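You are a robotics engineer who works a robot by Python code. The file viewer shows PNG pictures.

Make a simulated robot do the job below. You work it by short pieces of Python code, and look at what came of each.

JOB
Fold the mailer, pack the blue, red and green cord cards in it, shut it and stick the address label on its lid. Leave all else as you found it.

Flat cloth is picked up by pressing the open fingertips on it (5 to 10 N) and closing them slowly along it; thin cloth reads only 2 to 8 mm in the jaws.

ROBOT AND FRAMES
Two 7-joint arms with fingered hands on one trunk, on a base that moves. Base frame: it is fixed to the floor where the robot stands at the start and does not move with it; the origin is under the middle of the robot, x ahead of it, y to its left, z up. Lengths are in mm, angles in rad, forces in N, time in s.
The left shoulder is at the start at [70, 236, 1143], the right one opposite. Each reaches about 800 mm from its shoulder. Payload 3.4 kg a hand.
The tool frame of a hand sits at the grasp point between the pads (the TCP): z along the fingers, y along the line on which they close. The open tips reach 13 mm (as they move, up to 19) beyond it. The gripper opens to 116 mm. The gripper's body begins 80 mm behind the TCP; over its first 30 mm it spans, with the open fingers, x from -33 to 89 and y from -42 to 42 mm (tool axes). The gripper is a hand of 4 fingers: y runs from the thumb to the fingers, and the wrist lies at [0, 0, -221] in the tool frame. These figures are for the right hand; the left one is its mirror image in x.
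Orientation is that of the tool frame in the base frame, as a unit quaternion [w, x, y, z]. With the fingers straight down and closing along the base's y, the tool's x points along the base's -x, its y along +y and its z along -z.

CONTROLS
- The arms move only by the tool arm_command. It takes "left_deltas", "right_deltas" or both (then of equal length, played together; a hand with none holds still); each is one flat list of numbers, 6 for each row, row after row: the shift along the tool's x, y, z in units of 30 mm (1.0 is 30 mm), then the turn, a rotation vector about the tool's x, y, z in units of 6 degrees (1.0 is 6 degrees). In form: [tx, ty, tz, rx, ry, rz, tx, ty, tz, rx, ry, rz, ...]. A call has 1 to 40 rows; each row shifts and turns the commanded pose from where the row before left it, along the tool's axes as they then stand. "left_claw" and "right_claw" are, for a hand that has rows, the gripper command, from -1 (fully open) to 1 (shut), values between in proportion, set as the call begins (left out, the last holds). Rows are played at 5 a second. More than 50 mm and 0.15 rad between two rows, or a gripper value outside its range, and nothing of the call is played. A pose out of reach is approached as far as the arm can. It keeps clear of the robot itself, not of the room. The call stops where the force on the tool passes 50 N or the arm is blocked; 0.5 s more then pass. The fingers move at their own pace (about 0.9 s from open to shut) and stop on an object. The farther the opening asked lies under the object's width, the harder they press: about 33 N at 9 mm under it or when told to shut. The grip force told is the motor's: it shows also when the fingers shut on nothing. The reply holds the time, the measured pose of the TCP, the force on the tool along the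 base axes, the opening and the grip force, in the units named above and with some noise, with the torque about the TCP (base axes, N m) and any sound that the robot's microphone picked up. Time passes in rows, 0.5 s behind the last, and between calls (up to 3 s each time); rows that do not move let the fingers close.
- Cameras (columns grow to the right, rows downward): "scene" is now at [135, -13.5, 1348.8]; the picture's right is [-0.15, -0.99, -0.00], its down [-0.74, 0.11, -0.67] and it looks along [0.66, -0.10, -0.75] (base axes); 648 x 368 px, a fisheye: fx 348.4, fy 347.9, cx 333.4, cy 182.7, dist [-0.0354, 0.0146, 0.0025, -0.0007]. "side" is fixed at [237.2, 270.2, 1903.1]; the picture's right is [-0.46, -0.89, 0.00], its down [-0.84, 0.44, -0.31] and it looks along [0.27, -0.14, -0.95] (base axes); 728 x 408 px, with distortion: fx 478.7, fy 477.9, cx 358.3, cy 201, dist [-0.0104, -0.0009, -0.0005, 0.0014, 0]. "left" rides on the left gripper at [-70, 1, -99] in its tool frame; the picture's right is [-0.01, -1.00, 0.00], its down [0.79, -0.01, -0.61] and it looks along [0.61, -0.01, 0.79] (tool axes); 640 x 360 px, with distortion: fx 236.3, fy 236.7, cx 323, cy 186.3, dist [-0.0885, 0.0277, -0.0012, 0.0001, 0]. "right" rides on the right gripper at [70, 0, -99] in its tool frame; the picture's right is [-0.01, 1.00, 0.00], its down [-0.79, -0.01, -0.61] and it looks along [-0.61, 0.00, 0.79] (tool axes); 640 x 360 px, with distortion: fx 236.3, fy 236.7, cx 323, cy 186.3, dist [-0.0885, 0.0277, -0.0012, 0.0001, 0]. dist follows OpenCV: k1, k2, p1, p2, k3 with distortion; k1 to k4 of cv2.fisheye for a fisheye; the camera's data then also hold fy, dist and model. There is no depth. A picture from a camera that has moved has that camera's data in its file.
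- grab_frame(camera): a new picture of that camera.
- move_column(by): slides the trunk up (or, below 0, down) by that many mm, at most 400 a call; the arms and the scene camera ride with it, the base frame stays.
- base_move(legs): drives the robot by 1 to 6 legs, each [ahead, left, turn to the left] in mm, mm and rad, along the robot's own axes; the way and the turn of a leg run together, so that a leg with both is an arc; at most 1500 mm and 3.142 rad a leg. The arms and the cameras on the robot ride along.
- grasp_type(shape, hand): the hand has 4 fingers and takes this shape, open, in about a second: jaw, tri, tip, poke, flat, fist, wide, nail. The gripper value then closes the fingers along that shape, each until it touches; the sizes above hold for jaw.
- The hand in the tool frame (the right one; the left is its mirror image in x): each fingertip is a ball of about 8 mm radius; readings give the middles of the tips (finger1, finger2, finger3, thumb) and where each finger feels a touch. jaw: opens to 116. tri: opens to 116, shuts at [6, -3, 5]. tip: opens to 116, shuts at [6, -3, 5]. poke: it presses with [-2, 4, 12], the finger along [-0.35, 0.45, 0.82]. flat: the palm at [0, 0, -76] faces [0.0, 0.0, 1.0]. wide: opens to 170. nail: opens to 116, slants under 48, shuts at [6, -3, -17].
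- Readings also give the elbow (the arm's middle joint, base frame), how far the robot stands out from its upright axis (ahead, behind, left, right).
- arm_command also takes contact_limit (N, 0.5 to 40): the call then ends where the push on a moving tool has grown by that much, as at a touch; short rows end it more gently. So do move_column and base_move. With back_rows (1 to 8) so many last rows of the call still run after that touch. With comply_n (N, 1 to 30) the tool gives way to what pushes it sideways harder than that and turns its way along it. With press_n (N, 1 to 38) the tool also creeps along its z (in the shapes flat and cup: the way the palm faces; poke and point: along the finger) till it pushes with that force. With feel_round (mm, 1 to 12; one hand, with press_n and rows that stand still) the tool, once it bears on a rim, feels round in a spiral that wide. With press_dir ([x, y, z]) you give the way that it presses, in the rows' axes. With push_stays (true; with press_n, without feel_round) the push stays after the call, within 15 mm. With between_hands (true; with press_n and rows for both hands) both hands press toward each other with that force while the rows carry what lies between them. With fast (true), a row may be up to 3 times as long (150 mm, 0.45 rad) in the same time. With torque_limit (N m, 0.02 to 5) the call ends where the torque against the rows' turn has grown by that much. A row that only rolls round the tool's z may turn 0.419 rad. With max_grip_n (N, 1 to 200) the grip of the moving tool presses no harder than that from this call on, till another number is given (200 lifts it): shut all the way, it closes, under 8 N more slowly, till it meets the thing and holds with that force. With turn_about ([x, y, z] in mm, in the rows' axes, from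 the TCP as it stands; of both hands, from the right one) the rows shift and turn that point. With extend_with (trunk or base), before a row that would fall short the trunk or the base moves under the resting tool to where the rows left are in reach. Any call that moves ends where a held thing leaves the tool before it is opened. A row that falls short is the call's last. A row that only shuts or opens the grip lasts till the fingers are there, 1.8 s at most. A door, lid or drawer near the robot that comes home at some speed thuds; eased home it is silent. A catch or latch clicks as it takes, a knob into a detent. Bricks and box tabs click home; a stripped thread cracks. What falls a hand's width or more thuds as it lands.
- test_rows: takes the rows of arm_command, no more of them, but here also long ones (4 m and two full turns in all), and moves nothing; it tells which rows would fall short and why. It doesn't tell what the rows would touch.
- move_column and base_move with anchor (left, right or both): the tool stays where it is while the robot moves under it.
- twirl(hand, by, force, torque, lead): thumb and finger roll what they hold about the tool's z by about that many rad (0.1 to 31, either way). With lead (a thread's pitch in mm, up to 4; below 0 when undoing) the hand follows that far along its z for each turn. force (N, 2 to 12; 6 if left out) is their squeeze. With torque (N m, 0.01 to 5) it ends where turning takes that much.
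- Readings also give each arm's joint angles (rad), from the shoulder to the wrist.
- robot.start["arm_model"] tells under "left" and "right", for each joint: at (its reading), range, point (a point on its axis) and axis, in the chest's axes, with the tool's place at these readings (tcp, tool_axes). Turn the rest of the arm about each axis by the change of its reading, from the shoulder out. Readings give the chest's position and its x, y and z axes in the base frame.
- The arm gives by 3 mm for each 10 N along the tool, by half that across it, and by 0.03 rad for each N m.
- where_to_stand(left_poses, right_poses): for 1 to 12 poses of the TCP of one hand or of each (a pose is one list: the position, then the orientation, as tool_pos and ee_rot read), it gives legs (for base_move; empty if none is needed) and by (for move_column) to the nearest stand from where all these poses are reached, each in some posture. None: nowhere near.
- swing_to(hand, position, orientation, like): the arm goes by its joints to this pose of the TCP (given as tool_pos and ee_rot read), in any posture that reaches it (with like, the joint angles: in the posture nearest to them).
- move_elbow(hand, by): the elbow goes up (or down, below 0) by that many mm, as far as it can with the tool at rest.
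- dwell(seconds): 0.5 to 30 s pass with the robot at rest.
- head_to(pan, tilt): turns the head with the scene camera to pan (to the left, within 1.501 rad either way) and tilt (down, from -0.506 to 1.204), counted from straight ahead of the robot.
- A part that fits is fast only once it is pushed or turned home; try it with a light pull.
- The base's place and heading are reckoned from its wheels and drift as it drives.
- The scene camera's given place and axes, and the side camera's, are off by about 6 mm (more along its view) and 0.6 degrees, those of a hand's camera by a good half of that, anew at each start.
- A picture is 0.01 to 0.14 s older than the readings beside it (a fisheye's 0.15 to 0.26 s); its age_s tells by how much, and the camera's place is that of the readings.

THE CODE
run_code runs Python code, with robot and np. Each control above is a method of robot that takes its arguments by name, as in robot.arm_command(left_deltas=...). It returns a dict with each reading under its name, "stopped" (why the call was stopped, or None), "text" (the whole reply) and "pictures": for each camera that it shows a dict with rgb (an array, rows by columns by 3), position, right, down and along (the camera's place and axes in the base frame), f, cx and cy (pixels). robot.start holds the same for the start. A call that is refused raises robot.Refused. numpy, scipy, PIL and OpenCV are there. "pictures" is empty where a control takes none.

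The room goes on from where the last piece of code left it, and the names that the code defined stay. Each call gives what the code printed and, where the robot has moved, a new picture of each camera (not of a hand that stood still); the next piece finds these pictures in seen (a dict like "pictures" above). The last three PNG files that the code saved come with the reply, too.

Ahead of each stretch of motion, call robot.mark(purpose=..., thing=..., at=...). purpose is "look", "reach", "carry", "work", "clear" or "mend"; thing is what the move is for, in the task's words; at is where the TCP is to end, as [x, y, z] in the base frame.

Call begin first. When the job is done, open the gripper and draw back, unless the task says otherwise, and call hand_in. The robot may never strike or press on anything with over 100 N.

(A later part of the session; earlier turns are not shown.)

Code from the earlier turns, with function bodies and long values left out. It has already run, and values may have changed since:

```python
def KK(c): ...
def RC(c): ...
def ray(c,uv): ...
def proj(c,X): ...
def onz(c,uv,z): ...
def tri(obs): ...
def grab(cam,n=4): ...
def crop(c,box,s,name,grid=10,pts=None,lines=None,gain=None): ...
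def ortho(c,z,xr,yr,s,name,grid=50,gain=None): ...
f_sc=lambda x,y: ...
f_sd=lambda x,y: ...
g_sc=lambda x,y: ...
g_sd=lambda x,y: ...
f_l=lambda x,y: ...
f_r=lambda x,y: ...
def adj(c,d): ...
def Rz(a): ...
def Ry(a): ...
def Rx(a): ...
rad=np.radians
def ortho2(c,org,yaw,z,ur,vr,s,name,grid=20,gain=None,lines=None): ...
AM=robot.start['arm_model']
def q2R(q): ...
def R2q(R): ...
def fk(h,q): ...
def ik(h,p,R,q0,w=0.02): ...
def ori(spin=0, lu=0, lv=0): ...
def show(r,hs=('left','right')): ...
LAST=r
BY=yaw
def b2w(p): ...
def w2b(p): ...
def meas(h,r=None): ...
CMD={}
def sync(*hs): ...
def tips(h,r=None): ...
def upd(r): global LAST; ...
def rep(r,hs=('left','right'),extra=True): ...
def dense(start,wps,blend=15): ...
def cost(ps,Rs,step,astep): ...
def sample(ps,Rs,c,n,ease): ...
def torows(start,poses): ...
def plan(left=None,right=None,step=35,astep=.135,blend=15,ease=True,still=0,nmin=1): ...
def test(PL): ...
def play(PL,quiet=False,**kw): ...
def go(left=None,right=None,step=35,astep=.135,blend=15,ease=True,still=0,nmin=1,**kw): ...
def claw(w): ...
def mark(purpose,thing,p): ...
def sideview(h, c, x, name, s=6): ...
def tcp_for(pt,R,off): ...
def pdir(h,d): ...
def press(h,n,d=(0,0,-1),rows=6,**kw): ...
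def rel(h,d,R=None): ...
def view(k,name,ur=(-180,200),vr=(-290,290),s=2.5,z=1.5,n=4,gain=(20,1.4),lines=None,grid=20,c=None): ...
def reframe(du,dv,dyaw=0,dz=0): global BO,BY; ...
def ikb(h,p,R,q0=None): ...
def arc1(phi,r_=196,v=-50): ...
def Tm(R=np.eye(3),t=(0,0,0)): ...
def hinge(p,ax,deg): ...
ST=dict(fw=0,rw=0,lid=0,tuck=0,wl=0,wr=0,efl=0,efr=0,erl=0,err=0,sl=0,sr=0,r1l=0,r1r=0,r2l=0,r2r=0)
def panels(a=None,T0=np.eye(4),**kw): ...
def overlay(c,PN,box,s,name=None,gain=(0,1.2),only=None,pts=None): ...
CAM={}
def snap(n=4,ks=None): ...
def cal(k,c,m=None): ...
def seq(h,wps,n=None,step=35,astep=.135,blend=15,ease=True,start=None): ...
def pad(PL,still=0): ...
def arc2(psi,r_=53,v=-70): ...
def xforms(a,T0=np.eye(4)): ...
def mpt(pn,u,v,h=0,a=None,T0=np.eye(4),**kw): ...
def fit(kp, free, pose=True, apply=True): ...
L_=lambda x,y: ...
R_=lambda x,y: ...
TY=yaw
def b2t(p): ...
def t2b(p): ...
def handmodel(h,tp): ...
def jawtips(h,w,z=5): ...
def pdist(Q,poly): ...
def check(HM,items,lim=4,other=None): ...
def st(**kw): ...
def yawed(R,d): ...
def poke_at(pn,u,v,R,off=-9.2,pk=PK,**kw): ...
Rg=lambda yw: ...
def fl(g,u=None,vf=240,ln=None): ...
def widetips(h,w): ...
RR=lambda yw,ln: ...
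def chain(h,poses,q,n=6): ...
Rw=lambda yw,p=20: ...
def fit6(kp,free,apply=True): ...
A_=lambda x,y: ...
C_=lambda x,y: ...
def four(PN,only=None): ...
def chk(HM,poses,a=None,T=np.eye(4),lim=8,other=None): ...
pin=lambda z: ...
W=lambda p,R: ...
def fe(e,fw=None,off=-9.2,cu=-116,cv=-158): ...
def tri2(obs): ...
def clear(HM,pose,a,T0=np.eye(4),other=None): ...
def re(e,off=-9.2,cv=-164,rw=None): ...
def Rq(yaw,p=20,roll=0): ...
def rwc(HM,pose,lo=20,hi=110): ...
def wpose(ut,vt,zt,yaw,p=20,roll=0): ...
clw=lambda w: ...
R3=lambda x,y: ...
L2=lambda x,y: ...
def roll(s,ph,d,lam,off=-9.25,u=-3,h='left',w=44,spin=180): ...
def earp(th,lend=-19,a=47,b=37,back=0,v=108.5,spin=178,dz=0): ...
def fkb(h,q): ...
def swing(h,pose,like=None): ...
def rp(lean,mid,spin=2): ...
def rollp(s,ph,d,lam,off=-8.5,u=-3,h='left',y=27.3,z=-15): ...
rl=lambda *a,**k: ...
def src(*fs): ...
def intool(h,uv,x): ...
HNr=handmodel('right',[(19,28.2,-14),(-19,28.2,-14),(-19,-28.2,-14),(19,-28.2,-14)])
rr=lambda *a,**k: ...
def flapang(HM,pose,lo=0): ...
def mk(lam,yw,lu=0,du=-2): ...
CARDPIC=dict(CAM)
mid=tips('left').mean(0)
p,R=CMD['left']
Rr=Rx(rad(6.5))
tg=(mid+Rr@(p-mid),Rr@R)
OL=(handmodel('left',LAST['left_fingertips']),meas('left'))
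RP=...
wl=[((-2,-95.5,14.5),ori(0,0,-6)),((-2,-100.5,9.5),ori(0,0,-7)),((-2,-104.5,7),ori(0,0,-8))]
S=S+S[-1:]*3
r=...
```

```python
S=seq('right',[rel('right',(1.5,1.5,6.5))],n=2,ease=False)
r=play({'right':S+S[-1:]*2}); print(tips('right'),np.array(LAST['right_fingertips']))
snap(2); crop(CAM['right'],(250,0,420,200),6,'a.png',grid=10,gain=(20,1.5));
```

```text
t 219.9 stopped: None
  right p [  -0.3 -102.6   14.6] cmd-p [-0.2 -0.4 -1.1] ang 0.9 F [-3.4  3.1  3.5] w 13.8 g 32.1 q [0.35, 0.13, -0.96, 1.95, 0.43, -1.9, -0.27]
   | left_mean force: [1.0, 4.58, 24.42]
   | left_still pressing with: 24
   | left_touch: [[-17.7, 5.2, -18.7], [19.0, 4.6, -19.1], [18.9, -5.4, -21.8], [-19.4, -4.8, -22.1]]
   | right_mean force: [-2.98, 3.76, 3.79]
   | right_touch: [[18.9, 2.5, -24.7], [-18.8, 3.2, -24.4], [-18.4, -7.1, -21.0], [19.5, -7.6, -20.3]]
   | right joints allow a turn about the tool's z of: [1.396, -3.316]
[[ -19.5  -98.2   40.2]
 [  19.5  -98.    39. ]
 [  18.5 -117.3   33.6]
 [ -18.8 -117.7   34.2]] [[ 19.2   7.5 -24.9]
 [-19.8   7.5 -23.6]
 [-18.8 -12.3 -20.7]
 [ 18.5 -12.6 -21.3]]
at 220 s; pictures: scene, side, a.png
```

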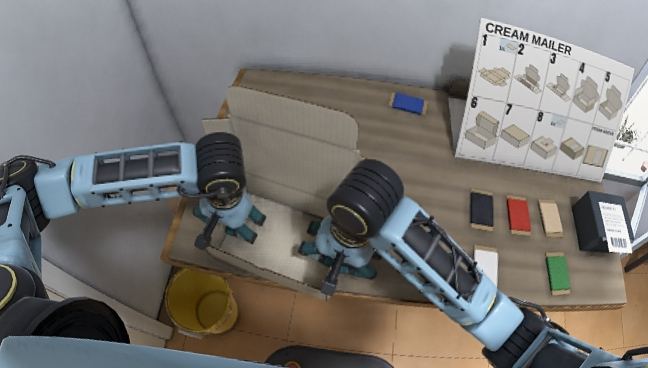

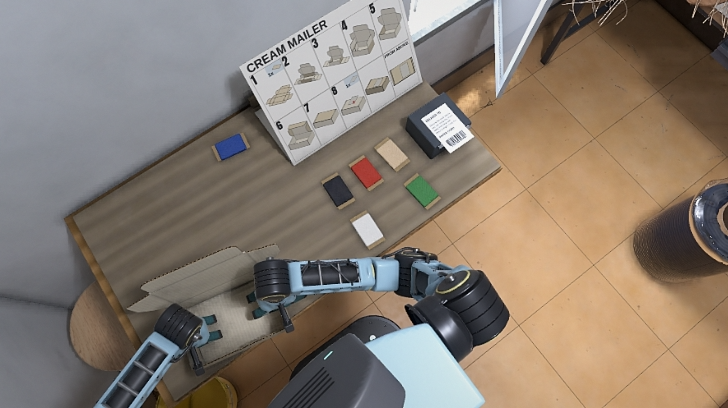

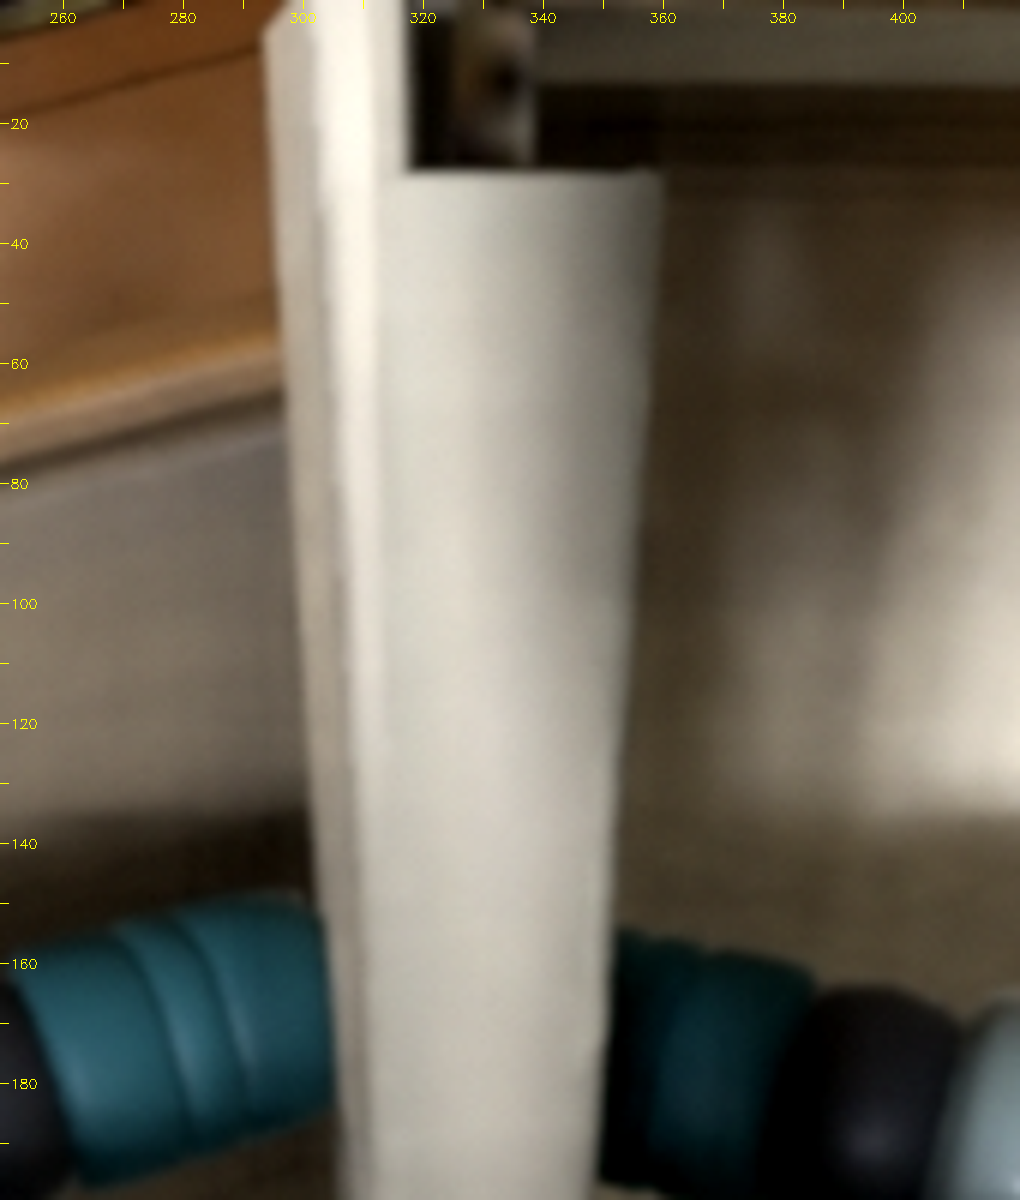

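```python
sync('right'); mid=tips('right').mean(0); Rm=ori(0,0,4)
tg=(tcp_for((-1.5,-107.5,mid[2]),Rm,(0,0,-21.5)),Rm); print(mid,tg[0])
chk(handmodel('right',LAST['right_fingertips']),[(tg[0]+[0,0,-25],Rm)],a=st(sr=90,r1r=90,r2r=90),lim=25,other=(handmodel('left',LAST['left_fingertips']),meas('left')))
S=seq('right',[tg],n=4,ease=False)
mark('work','mailer: press the right inner wall down into its slots',tg[0]+[0,0,-25])
r=play({'right':S+S[-1:]*8},press_n=26,press_dir=pdir('right',(0,0,-1)),max_grip_n=10); print(tips('right'))
snap(2); overlay(CAM['right'],{},(0,0,640,360),2,'a.png',gain=(0,1.4));
```

```text
[  -0.1 -107.8   36.7] [  -1.5 -109.    15.3]
  f1t-r2r -5@0; f0t-r2r -5@0; body-r1r -4@0; body-r2r -4@0; body-sr -2@0; f1t-err -1@0; f0t-efr -1@0; cam-fw -0@0; cam-r1r 0@0; cam-r2r 0@0; f2t-sr 0@0; f3t-sr 0@0; cam-sr 1@0; f1t-sr 1@0; f0t-sr 2@0; cam-efr 2@0; f2t-err 2@0; f3t-efr 2@0; f1t-base 3@0; f2t-table 4@0; body-efr 4@0; f0t-base 4@0; f3t-table 4@0; f2t-base 5@0; f1t-table 5@0; body-err 5@0; f3t-base 6@0; f0t-table 7@0; f2t-r2r 7@0; f1m-base 7@0; f3t-r2r 7@0; f0m-base 8@0; f2p-sr 9@0; f3p-sr 9@0; f2p-r1r 9@0; f3p-r1r 9@0; f1m-table 9@0; f0m-table 10@0; f1m-r2r 11@0; f0m-r2r 11@0; f2m-table 12@0; f3m-table 12@0; f3p-efr 13@0; f2p-err 13@0; pod-wr 14@0; pod-lid 14@0; f1p-base 14@0; f2m-sr 14@0; f0p-base 14@0; f3m-sr 14@0; f1t-efr 15@0; f2t-efr 15@0; f1m-err 15@0; f2p-r2r 15@0; f3p-r2r 15@0; f0m-efr 15@0; f2m-err 16@0; f1p-table 16@0; f0p-table 16@0; wrist-r1r 16@0; wrist-r2r 16@0; f0p-r2r 16@0; f1p-r2r 16@0; f0p-r1r 16@0; f1p-r1r 16@0; f3m-efr 16@0; f0t-err 17@0; f1m-sr 17@0; wrist-sr 17@0; f3t-err 17@0; f0m-sr 17@0; motor-tuck 19@0; motor-lid 19@0; motor-wr 19@0; f2m-r2r 21@0; f3m-r2r 21@0; f2m-base 21@0; f0p-efr 22@0; f3m-base 22@0; f1p-err 22@0; f0p-sr 23@0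; f1p-sr 23@0; f2m-efr 24@0; f1m-efr 24@0
t 221.6 stopped: stopped in row 6 (right hand): the held thing left the tool; the commanded pose is now the measured one
  right p [   0.7 -106.9    3.2] cmd-p [-2.2 -2.1 12.1] ang 0.9 F [-1.2  1.8  0.7] w 12.6 g 10.1 q [0.41, 0.05, -1.03, 1.81, 0.39, -2.01, -0.24]
   | left_mean force: [-0.55, 3.28, 25.52]
   | left_still pressing with: 24
   | left_touch: [[-18.3, 5.3, -19.7], [18.8, 4.9, -19.2], [18.8, -4.8, -21.6], [-19.1, -4.9, -21.5]]
   | right_mean force: [0.41, 4.85, 4.44]
   | right_touch: [[18.5, 3.7, -20.0], [-19.1, 5.4, -20.0], [-19.2, -4.5, -20.0], [18.8, -4.6, -21.4]]
   | right joints allow a turn about the tool's z of: [3.142, -3.316]
   | heard: click, click
   | stopped in row 6 (right hand): the held thing left the tool; the commanded pose is now the measured one
[[ -18.2  -94.5   23.4]
 [  19.6  -94.4   23. ]
 [  19.8 -117.4   24.2]
 [ -17.8 -118.3   25.1]]
at 222 s; pictures: scene, right, side, a.png
```

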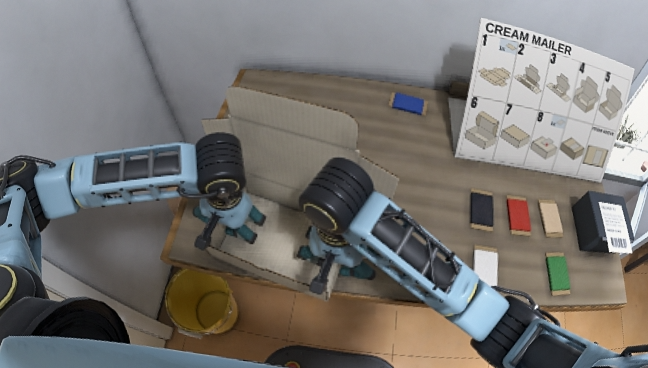

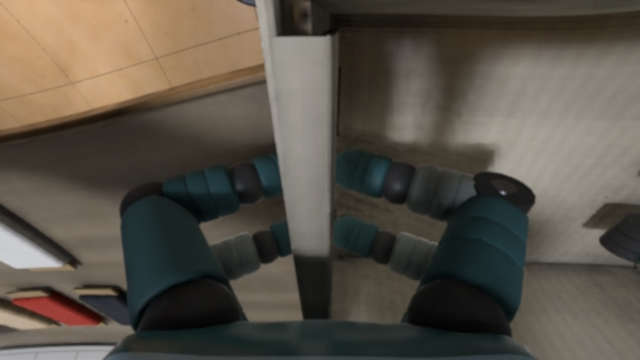

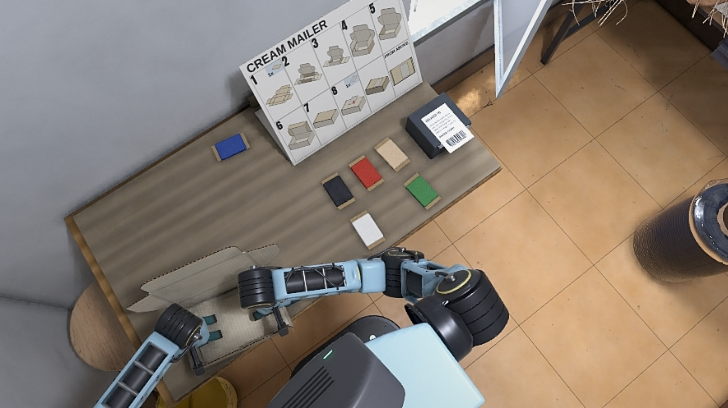

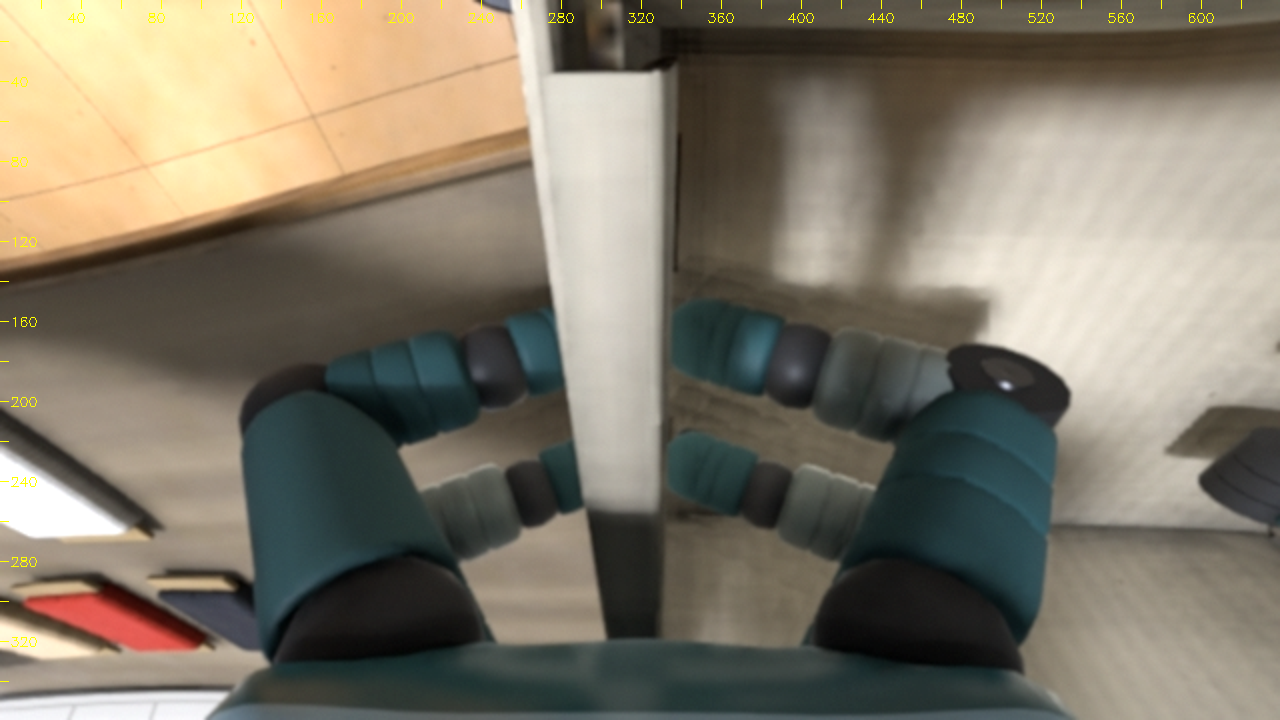

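```python
ST.update(sr=90,r1r=90,r2r=90,efr=90,err=90,efl=90,erl=90)
crop(CARDPIC['side'],(205,120,260,175),16,'a.png',grid=5,gain=(0,1.2))
crop(CARDPIC['scene'],(378,80,440,125),16,'b.png',grid=5,gain=(0,1.2))
crop(CARDPIC['side'],(310,130,450,255),9,'c.png',grid=10,gain=(0,1.0))
pts=np.array(AM['right']['point']); print(pts, AM['right']['range'], AM['right']['tcp'])
print(robot.start['text'][:2500])
```

```text
[[  67.2 -168.     0.4]
 [  67.2 -234.9    0.5]
 [  84.  -314.7   -8.7]
 [ 148.8 -497.   -17.5]
 [ 228.9 -454.9   28. ]
 [ 359.  -320.8  115.7]
 [ 359.2 -320.8   60.7]] [[-1.15192, 2.96706], [-0.40143, 2.56563], [-2.56563, 2.56563], [0.03491, 2.51327], [-2.86234, 2.86234], [-2.00713, 2.00713], [-3.00197, 3.00197]] [359.8, -321.0, -105.8]
time_s: 0.0
left_tool_pos: [408.3, 56.4, 967.5]
left_ee_rot: [-0.001, -0.001, 1.0, 0.001]
left_wrist_force: [0.1, 0.1, 0.8]
left_torque: [0.0, 0.0, 0.02]
left_width: 116.0
left_finger_force: 0.1
left_shape: jaw
left_fingertips: [[-19.2, 66.7, 5.1], [19.3, 65.8, 4.9], [19.4, -65.4, 5.0], [-19.6, -66.1, 5.1]]
left_joint angles: [1.339, 0.463, -1.182, 1.904, -1.684, 1.902, -0.188]
left_elbow: [321.9, 335.4, 1094.7]
right_tool_pos: [364.3, -322.8, 1035.8]
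right_ee_rot: [0.0, 0.0, 1.0, 0.0]
right_wrist_force: [0.0, 0.2, 0.5]
right_torque: [0.0, 0.03, -0.01]
right_width: 115.8
right_finger_force: 0.1
right_shape: jaw
right_fingertips: [[19.0, 66.2, 5.3], [-18.8, 65.9, 5.1], [-19.5, -66.1, 5.5], [19.1, -66.3, 4.9]]
right_joint angles: [1.066, 1.335, -0.627, 2.154, -1.412, 2.007, 2.37]
right_elbow: [152.6, -496.8, 1124.4]
trunk travel left (down, up): [-650.0, 290.0]
robot x, y, heading: [0.6, 3.5, 0.001]
stands out: [502.0, 263.0, 400.0, 571.0]
chest position: [2.7, -1.9, 1143.7]
chest axes: [[1.0, 0.0, -0.0024], [0.0, 1.0, 0.001], [0.0024, -0.001, 1.0]]
head pan, tilt: [-0.148, 0.84]
at 222 s; pictures: a.png, b.png, c.png
```

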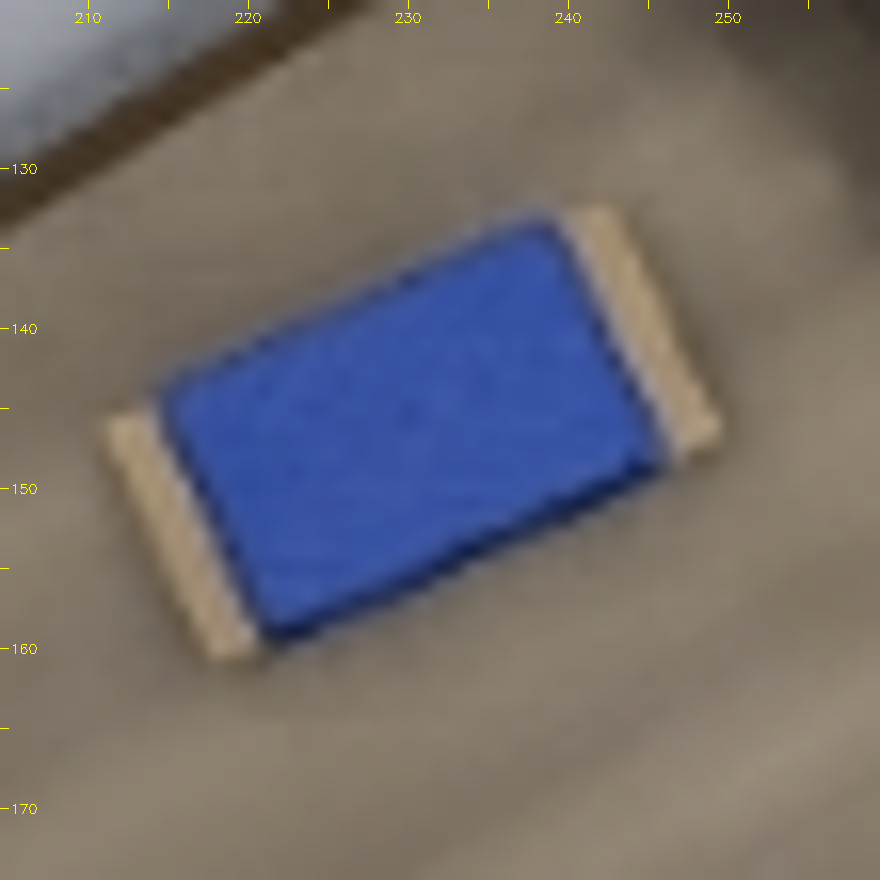

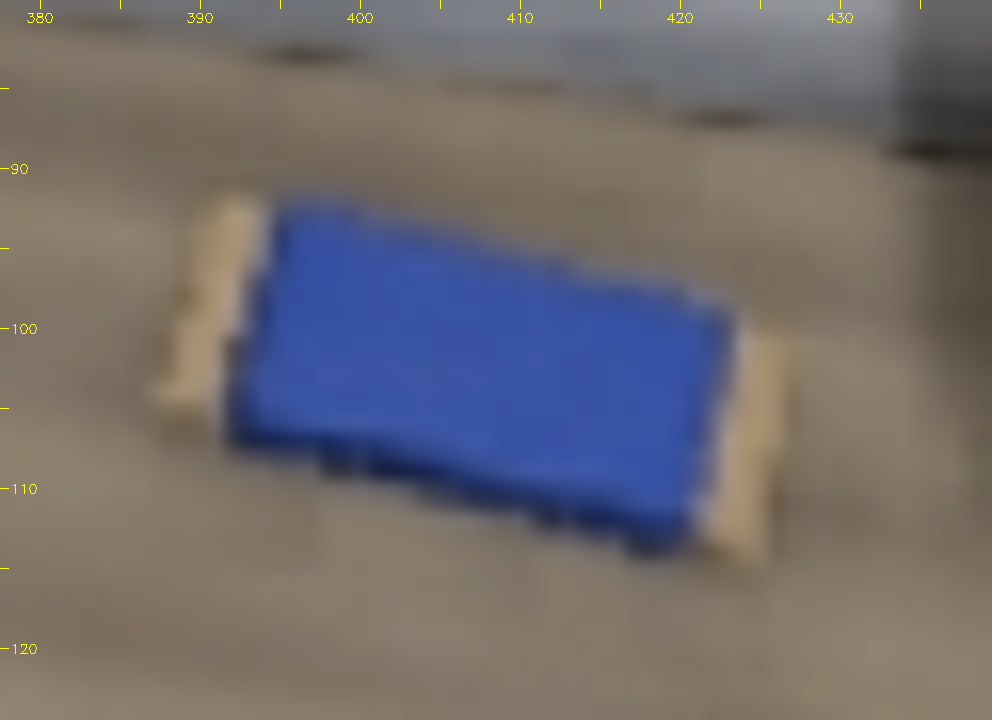

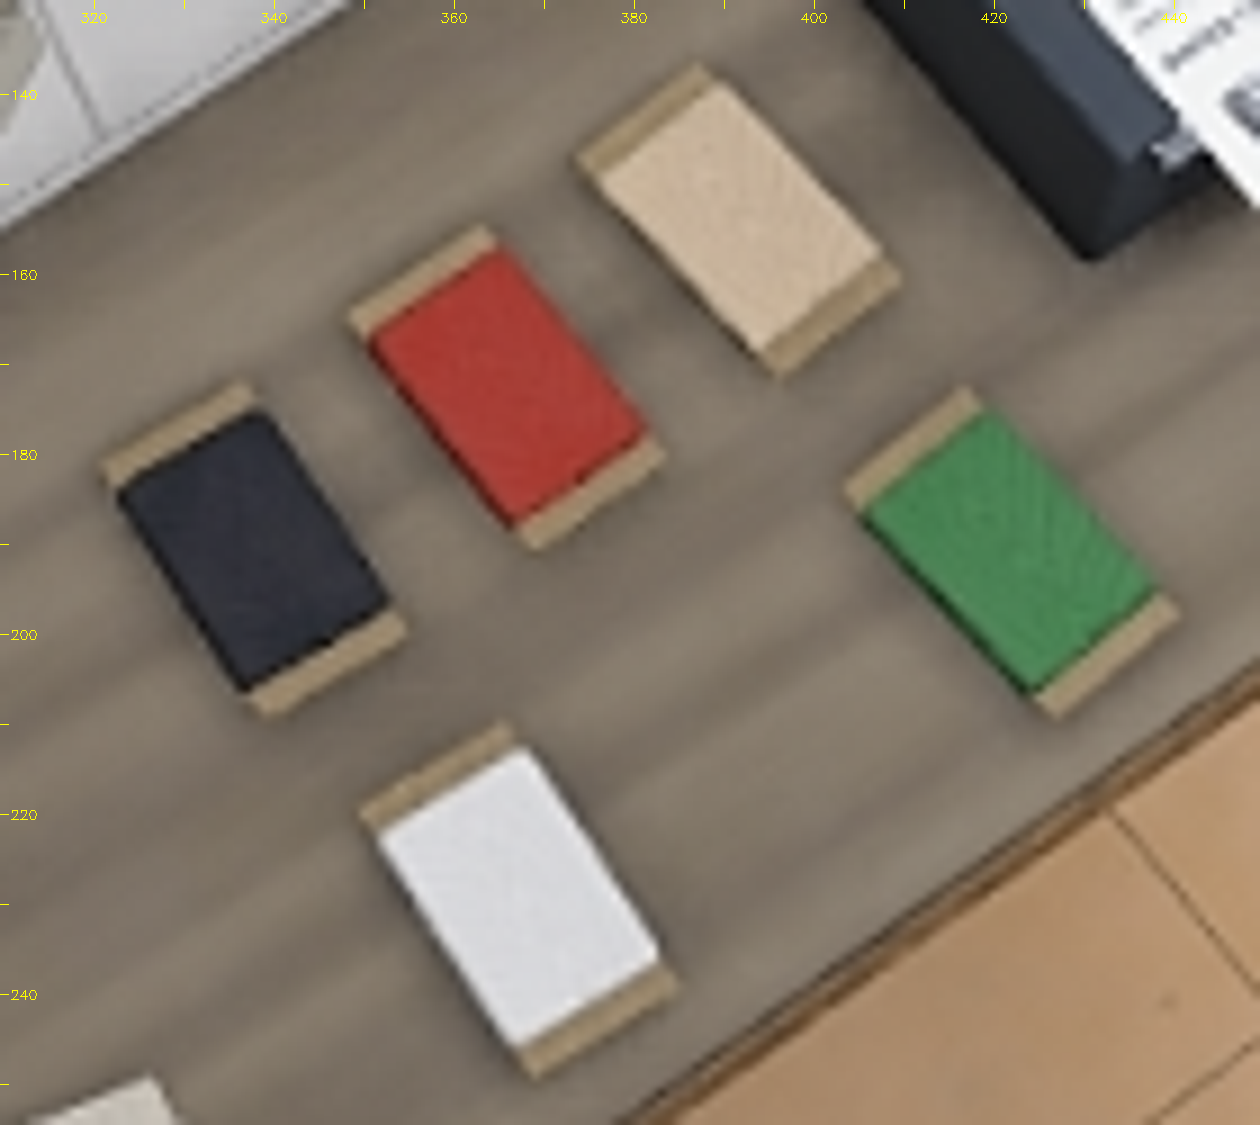

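```python
def px(box,s,x,y): return (box[0]+x/s-.5,box[1]+y/s-.5)
def rect(c,box,s,P,z):
    Q=b2t(w2b(np.vstack([onz(c,px(box,s,*p),764+z) for p in P])))
    a=(Q[1]-Q[0]+Q[2]-Q[3])/2; b=(Q[3]-Q[0]+Q[2]-Q[1])/2
    return Q.mean(0)[:2],np.linalg.norm(a),np.linalg.norm(b),np.degrees(np.arctan2(a[1],a[0]))
sd_=CARDPIC['side']; sc_=CARDPIC['scene']
print('blue side',rect(sd_,(205,120),16,[(100,418),(612,198),(725,440),(215,665)],5))
print('blue scene',rect(sc_,(378,80),16,[(218,192),(795,335),(765,565),(155,408)],5))
B_=(310,130)
for n,P in dict(black=[(265,720),(100,465),(243,378),(408,632)],red=[(533,552),(346,316),(483,224),(668,457)],beige=[(780,380),(573,157),(700,62),(904,282)],green=[(1055,720),(843,488),(967,386),(1182,614)],white=[(535,1082),(358,812),(503,720),(680,988)]).items():
    print(n,rect(sd_,B_,9,P,5))
for p in [(0,235),(360,0),(0,190),(280,0)]: print('wall',b2t(w2b(onz(sd_,px((205,120),16,*p),764))))
for p in [(310,55),(720,120),(930,152)]: print('wall sc',b2t(w2b(onz(sc_,px((378,80),16,*p),764))))
snap(3,['right']); crop(CAM['right'],(0,190,140,345),8,'a.png',gain=(0,1.0))
crop(sc_,(455,170,640,310),7,'b.png',gain=(0,1.1))
crop(sd_,(200,60,330,180),9,'c.png',gain=(0,1.3));
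```

```text
blue side (array([ 294.8, -164.2]), np.float64(89.48599914672762), np.float64(49.03782578188911), np.float64(-99.81819384358182))
blue scene (array([ 290.3, -162.3]), np.float64(90.52873084858126), np.float64(50.336209072882674), np.float64(-98.76824454591045))
black (array([  30.6, -320.7]), np.float64(89.24360875826737), np.float64(47.409443730617795), np.float64(-3.923539741451856))
red (array([  28. , -406.7]), np.float64(88.61867722811485), np.float64(47.9247938598533), np.float64(0.3231964808006461))
beige (array([  30.4, -490.7]), np.float64(90.01783279157901), np.float64(47.3254882494084), np.float64(3.753748733142277))
green (array([ -94.9, -491.4]), np.float64(88.8415144363739), np.float64(47.53585407909026), np.float64(3.857082216800563))
white (array([ -95.1, -320.6]), np.float64(89.6490590873467), np.float64(47.492828118849395), np.float64(-3.668830606424096))
wall [[ 368.2 -127.     0. ]]
wall [[ 370.2 -197.7    0. ]]
wall [[ 375.4 -131.2    0. ]]
wall [[ 378.1 -186.8    0. ]]
wall sc [[ 363.3 -135.4    0. ]]
wall sc [[ 362.3 -201.3    0. ]]
wall sc [[ 362.8 -235.7    0. ]]
at 222 s; pictures: a.png, b.png, c.png
```

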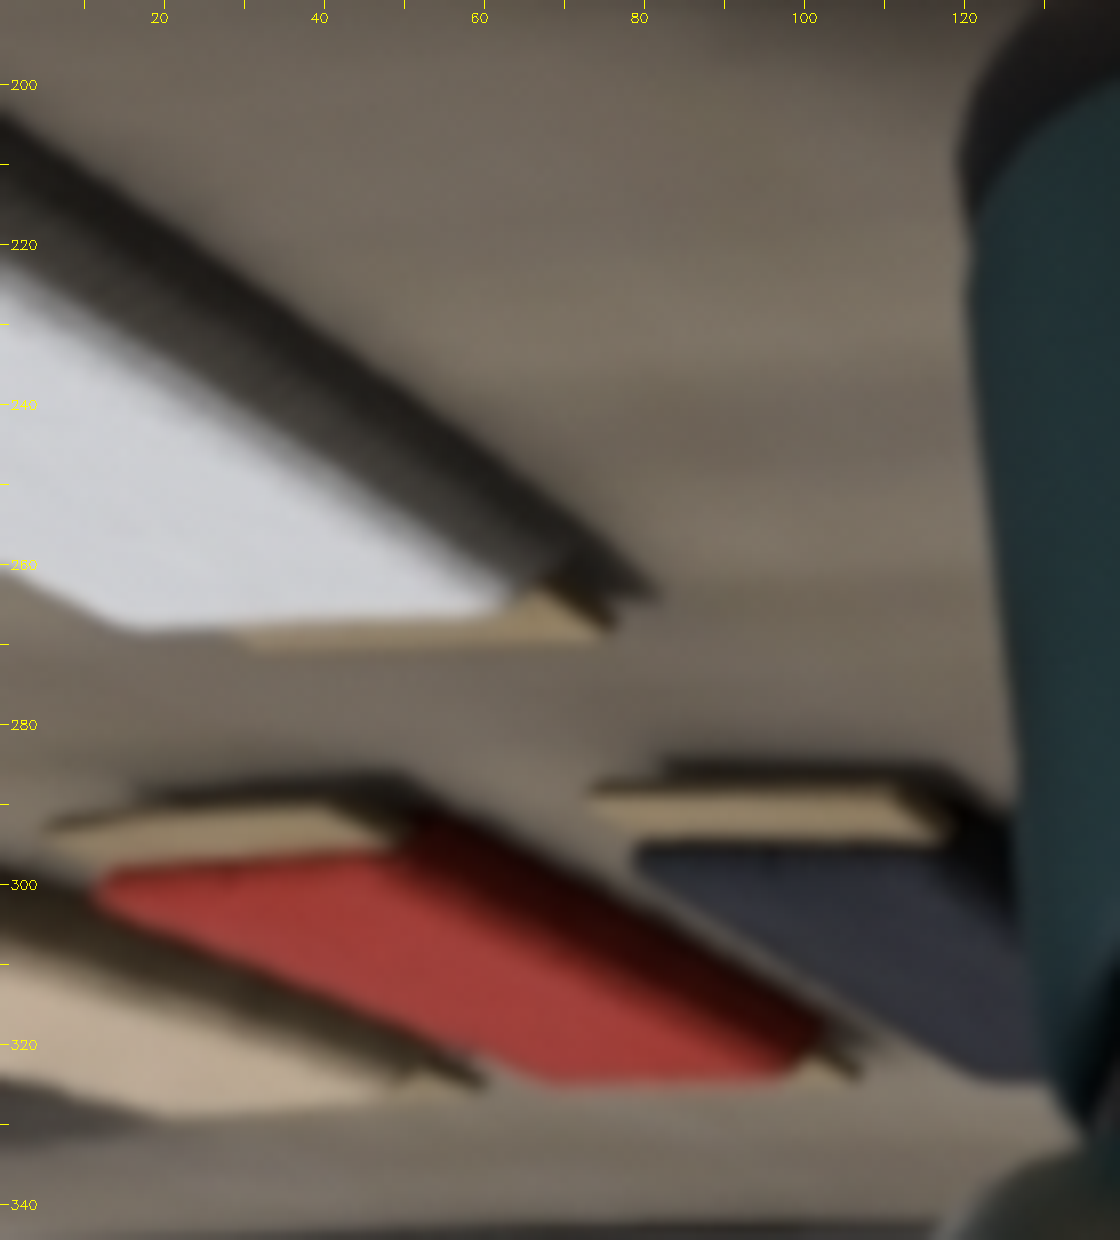

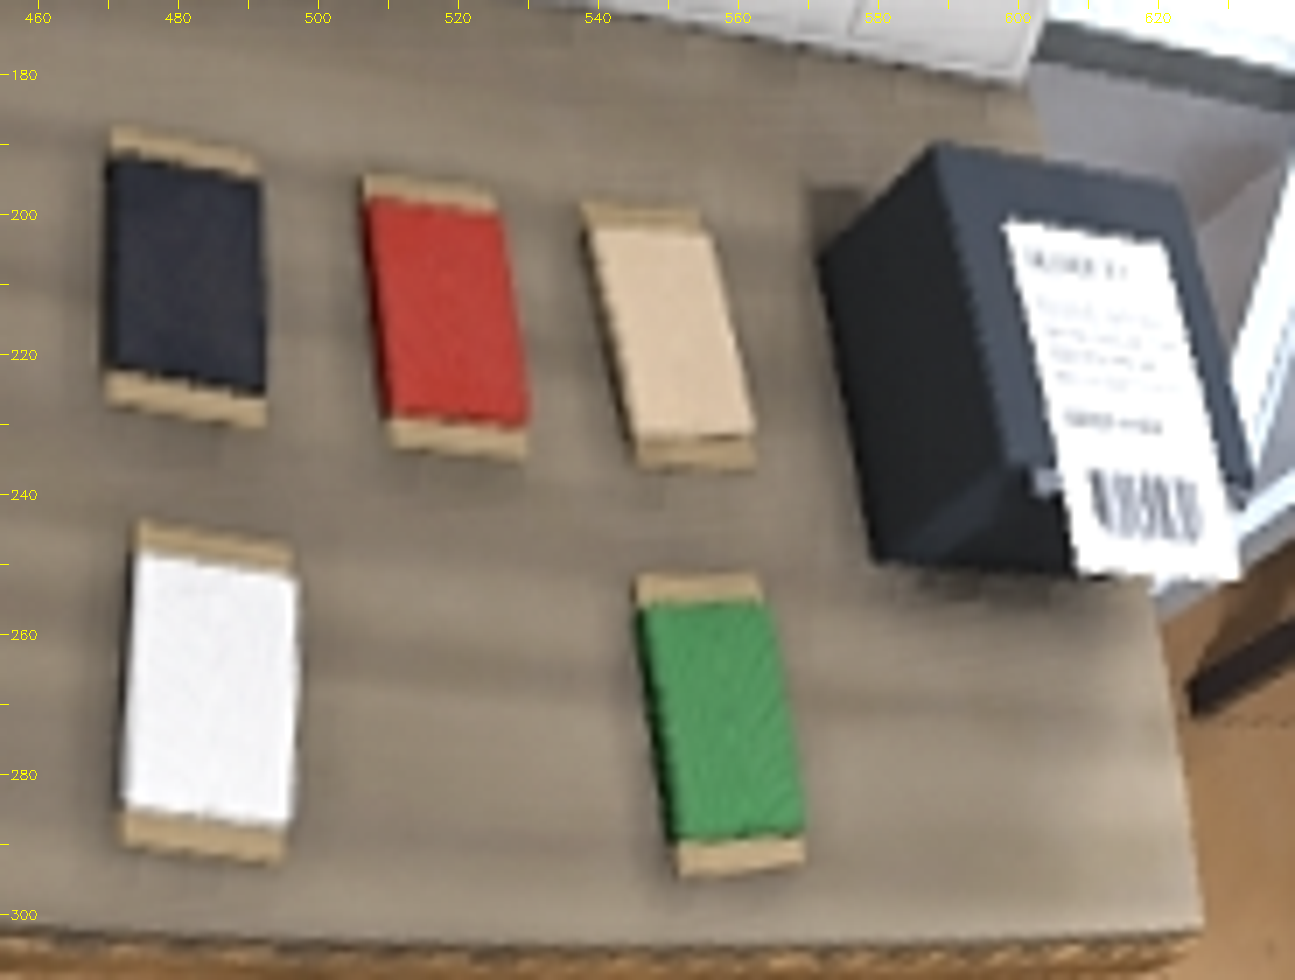

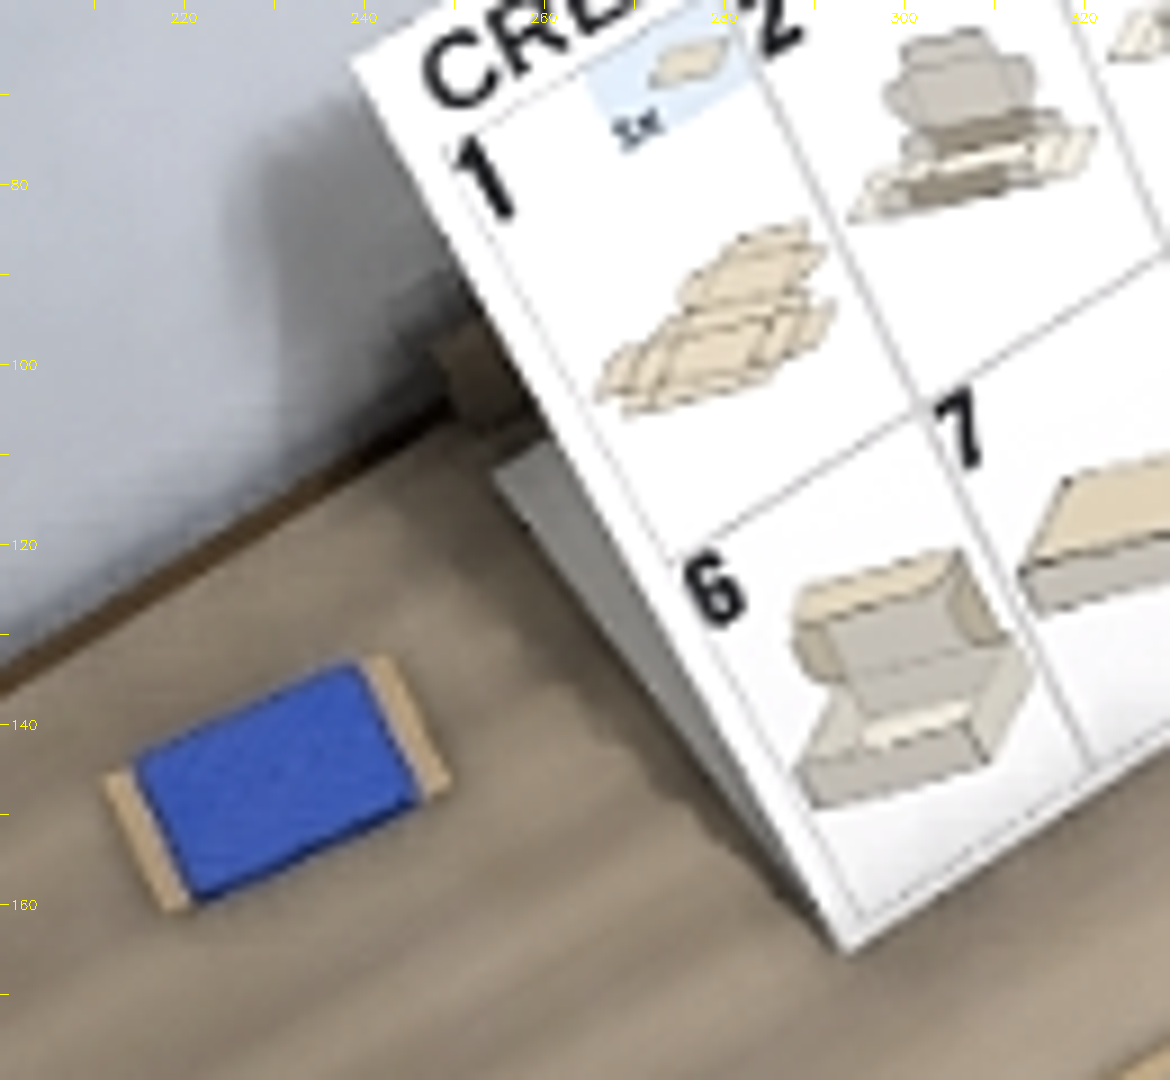

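```python
c=CAM['right']
T_=lambda P:b2t(w2b(P))
bot=T_(onz(c,px((0,190),8,300,330),764))[0]; 
for z in (8,10,12,14): print(z,T_(onz(c,px((0,190),8,200,390),764+z))[0],T_(onz(c,px((0,190),8,510,608),764+z))[0])
print('bottom',bot,T_(onz(c,px((0,190),8,10,115),764))[0])
for z in (4,6,8): print('plate',z,T_(onz(c,px((0,190),8,610,640),764+z))[0])
def tpose(p,R): return (t2b(p),Rz(TY-BY)@R)
def wl_(pose): return [float(x) for x in list(b2w(pose[0]))+list(R2q(Rz(BY)@pose[1]))]
for sp in (81,-99):
    ps=tpose((292,-163,6),ori(sp)); print(sp,ps[1][:,0]); r=robot.where_to_stand(right_poses=[wl_(ps)]); print(r['text'])
snap(2,['scene','side'])
crop(CAM['side'],(180,250,560,408),4,'a.png',gain=(0,1.5))
crop(CAM['scene'],(100,240,520,368),3,'b.png',gain=(0,1.5));
```

```text
8 [ -97.5 -290.4    8. ] [ -61.8 -295.2    8. ]
10 [ -99.2 -285.1   10. ] [ -64.2 -289.8   10. ]
12 [-101.  -279.8   12. ] [ -66.7 -284.3   12. ]
14 [-102.7 -274.4   14. ] [ -69.2 -278.9   14. ]
bottom [ -96.8 -291.     0. ] [-124.9 -286.2    0. ]
plate 4 [ -49.7 -299.5    4. ]
plate 6 [ -52.4 -294.2    6. ]
plate 8 [ -55.  -288.9    8. ]
81 [ 0. -1.  0.]
legs: [[225.0, 0.0, 0.0]]
by: -100.0
-99 [-0.  1.  0.]
legs: [[225.0, 0.0, 0.0]]
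by: -100.0
at 222 s; pictures: scene, side, a.png, b.png
```

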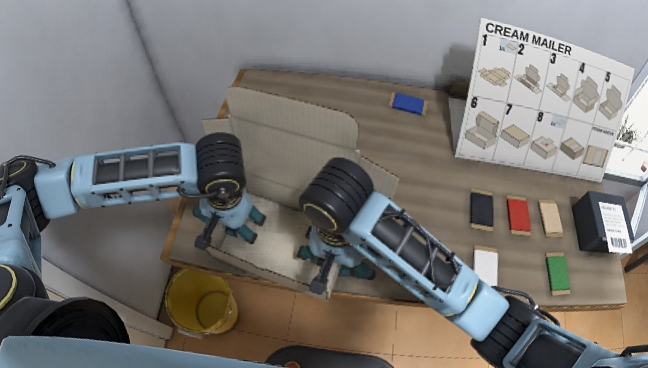

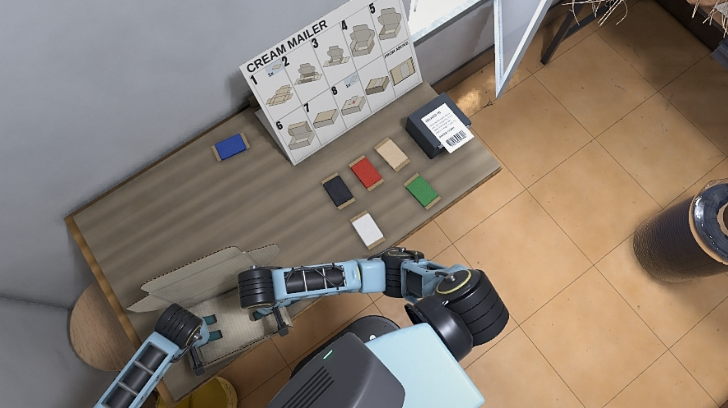

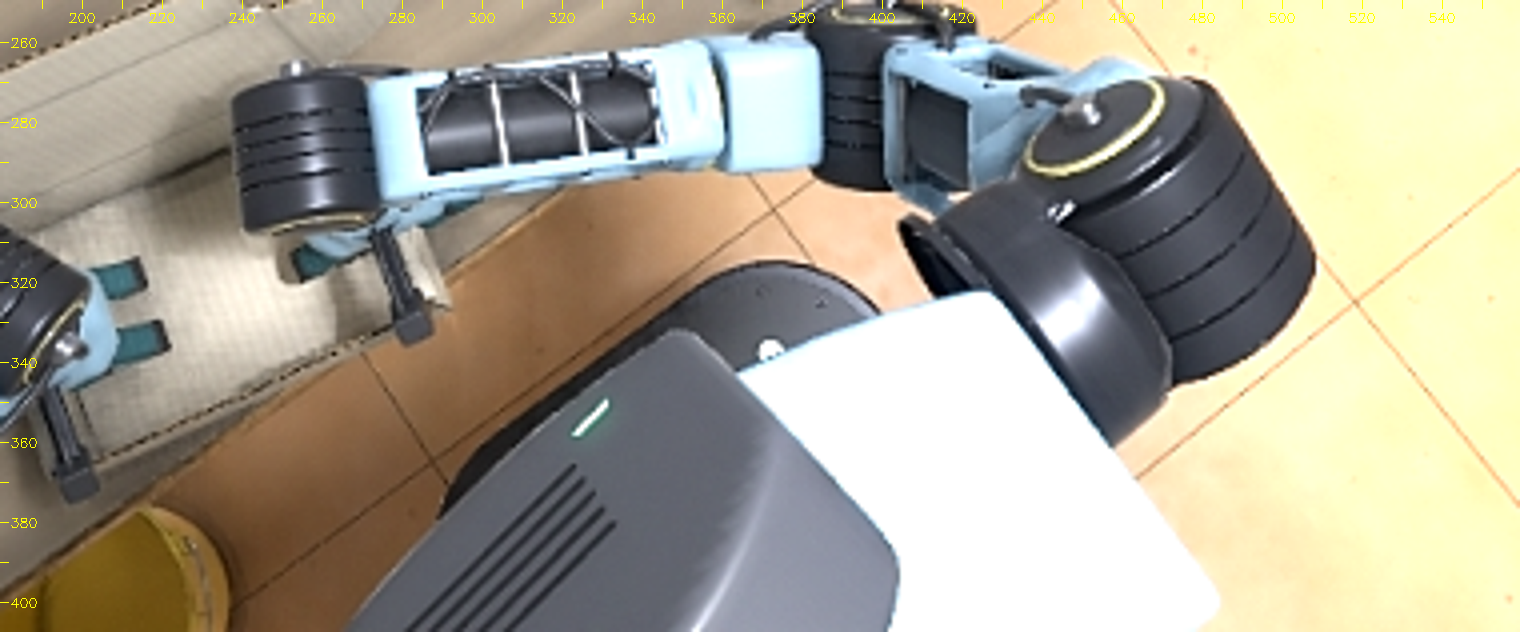

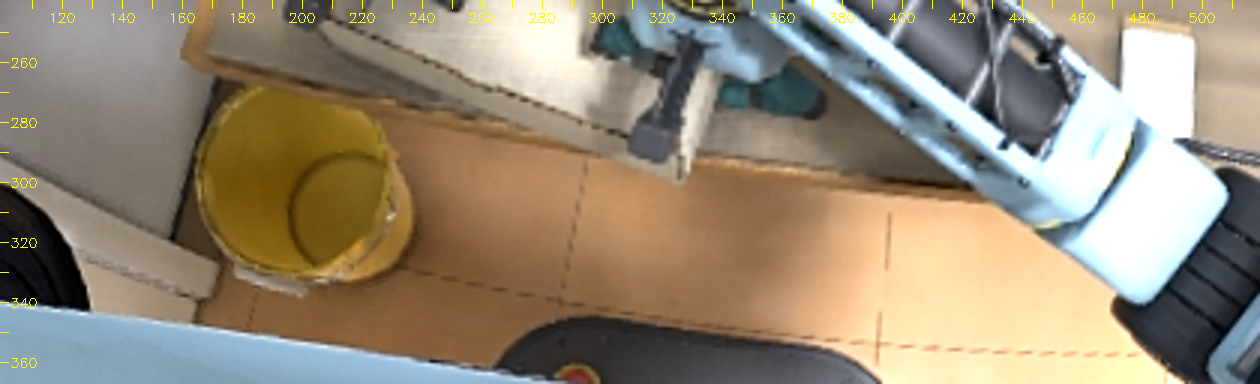

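```python
sd=CAM['side']; sc=CAM['scene']
ax=T_(np.r_[LAST['robot x, y, heading'][:2],0]); print('axis',ax)
for z in (200,260):
    print(z,np.round([T_(onz(sd,px((180,250),4,*p),z))[0][:2]-ax[:2] for p in [(440,510),(470,440),(560,375),(680,295),(780,260),(840,280),(880,312)]]).tolist())
    print(z,np.round([T_(onz(sc,px((100,240),3,*p),z))[0][:2]-ax[:2] for p in [(497,368),(530,335),(590,317),(700,330),(820,347),(878,383)]]).tolist())
print('bucket top',[np.round(T_(onz(sc,px((100,240),3,*p),280))[0][:2]-ax[:2]).tolist() for p in [(197,175),(290,280),(385,225),(395,165),(255,88)]])
print('bucket top',[np.round(T_(onz(sd,px((180,250),4,*p),280))[0][:2]-ax[:2]).tolist() for p in [(145,508),(195,570),(205,630)]])
print('bucket foot',[np.round(T_(onz(sc,px((100,240),3,*p),0))[0][:2]-ax[:2]).tolist() for p in [(414,215),(385,268),(290,205)]])
def ikat(h,pose,dx=0,dy=0,dth=0,dz=0,q0=None,show=True):
    # robot moved by dx,dy (its own axes), turned dth, trunk dz
    x,y,th=LAST['robot x, y, heading']; o=np.array([x,y,0]); o2=o+Rz(th)@[dx,dy,0]; Rt=Rz(dth)
    ch=o2+Rt@(np.array(LAST['chest position'])-o)+[0,0,dz]; Rc=Rt@np.array(LAST['chest axes']).T
    q,e,ea,el,mg=ik(h,Rc.T@(b2w(pose[0])-ch),Rc.T@Rz(BY)@pose[1],np.array(LAST[h+'_joint angles']) if q0 is None else q0)
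    if show: print(h,(dx,dy,round(dth,2),dz),np.round(q,2).tolist(),'err',round(e,1),round(ea,1),'elbow',np.round(T_(Rc@el+ch)),'mg',round(mg,2))
    return q
for sp in (81,-99):
  for mv in ((40,0,.45,0),(60,0,.45,-60),(80,0,.35,-80),(100,0,.3,-80),(130,0,.2,-80)):
    ikat('right',tpose((292,-163,6),Ry(rad(-2))@ori(sp)),*mv)
```

```text
axis [-435.4  -74.9 -764. ]
200 [[196.0, 176.0], [228.0, 125.0], [227.0, 32.0], [221.0, -90.0], [194.0, -178.0], [150.0, -210.0], [108.0, -221.0]]
200 [[138.0, 216.0], [182.0, 188.0], [214.0, 128.0], [219.0, 12.0], [216.0, -117.0], [182.0, -183.0]]
260 [[193.0, 168.0], [224.0, 118.0], [223.0, 29.0], [217.0, -89.0], [191.0, -174.0], [148.0, -204.0], [108.0, -216.0]]
260 [[137.0, 205.0], [179.0, 178.0], [210.0, 122.0], [214.0, 11.0], [211.0, -110.0], [179.0, -173.0]]
bucket top [[259.0, 575.0], [175.0, 435.0], [259.0, 346.0], [326.0, 351.0], [375.0, 536.0]]
bucket top [[332.0, 357.0], [268.0, 349.0], [226.0, 365.0]]
bucket foot [[318.0, 401.0], [238.0, 423.0], [290.0, 575.0]]
right (40, 0, 0.45, 0) [1.23, 0.71, -1.47, 0.87, 1.43, -1.28, -2.36] err 0.0 0.0 elbow [  29. -308.  308.] mg 0.64
right (60, 0, 0.45, -60) [1.37, 0.86, -1.55, 1.16, 1.48, -1.37, -2.23] err 0.0 0.0 elbow [  46. -346.  282.] mg 0.64
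right (80, 0, 0.35, -80) [1.44, 0.73, -1.61, 1.17, 1.51, -1.4, -2.2] err 0.0 0.0 elbow [  51. -354.  272.] mg 0.61
right (100, 0, 0.3, -80) [1.45, 0.7, -1.62, 1.22, 1.5, -1.4, -2.15] err 0.0 0.0 elbow [  60. -364.  273.] mg 0.61
right (130, 0, 0.2, -80) [1.46, 0.59, -1.64, 1.26, 1.5, -1.4, -2.11] err 0.0 0.0 elbow [  69. -374.  273.] mg 0.61
right (40, 0, 0.45, 0) [1.17, 0.7, -1.34, 0.87, 1.34, -1.32, 0.77] err 0.0 0.0 elbow [  26. -309.  299.] mg 0.68
right (60, 0, 0.45, -60) [1.35, 0.86, -1.53, 1.16, 1.47, -1.38, 0.91] err 0.0 0.0 elbow [  46. -346.  279.] mg 0.63
right (80, 0, 0.35, -80) [1.44, 0.73, -1.59, 1.17, 1.5, -1.4, 0.94] err 0.0 0.0 elbow [  51. -354.  271.] mg 0.6
right (100, 0, 0.3, -80) [1.45, 0.7, -1.61, 1.22, 1.5, -1.4, 0.99] err 0.0 0.0 elbow [  60. -364.  272.] mg 0.6
right (130, 0, 0.2, -80) [1.46, 0.59, -1.63, 1.26, 1.49, -1.4, 1.03] err 0.0 0.0 elbow [  69. -374.  272.] mg 0.6
at 222 s; pictures: none, as the robot has not moved
```

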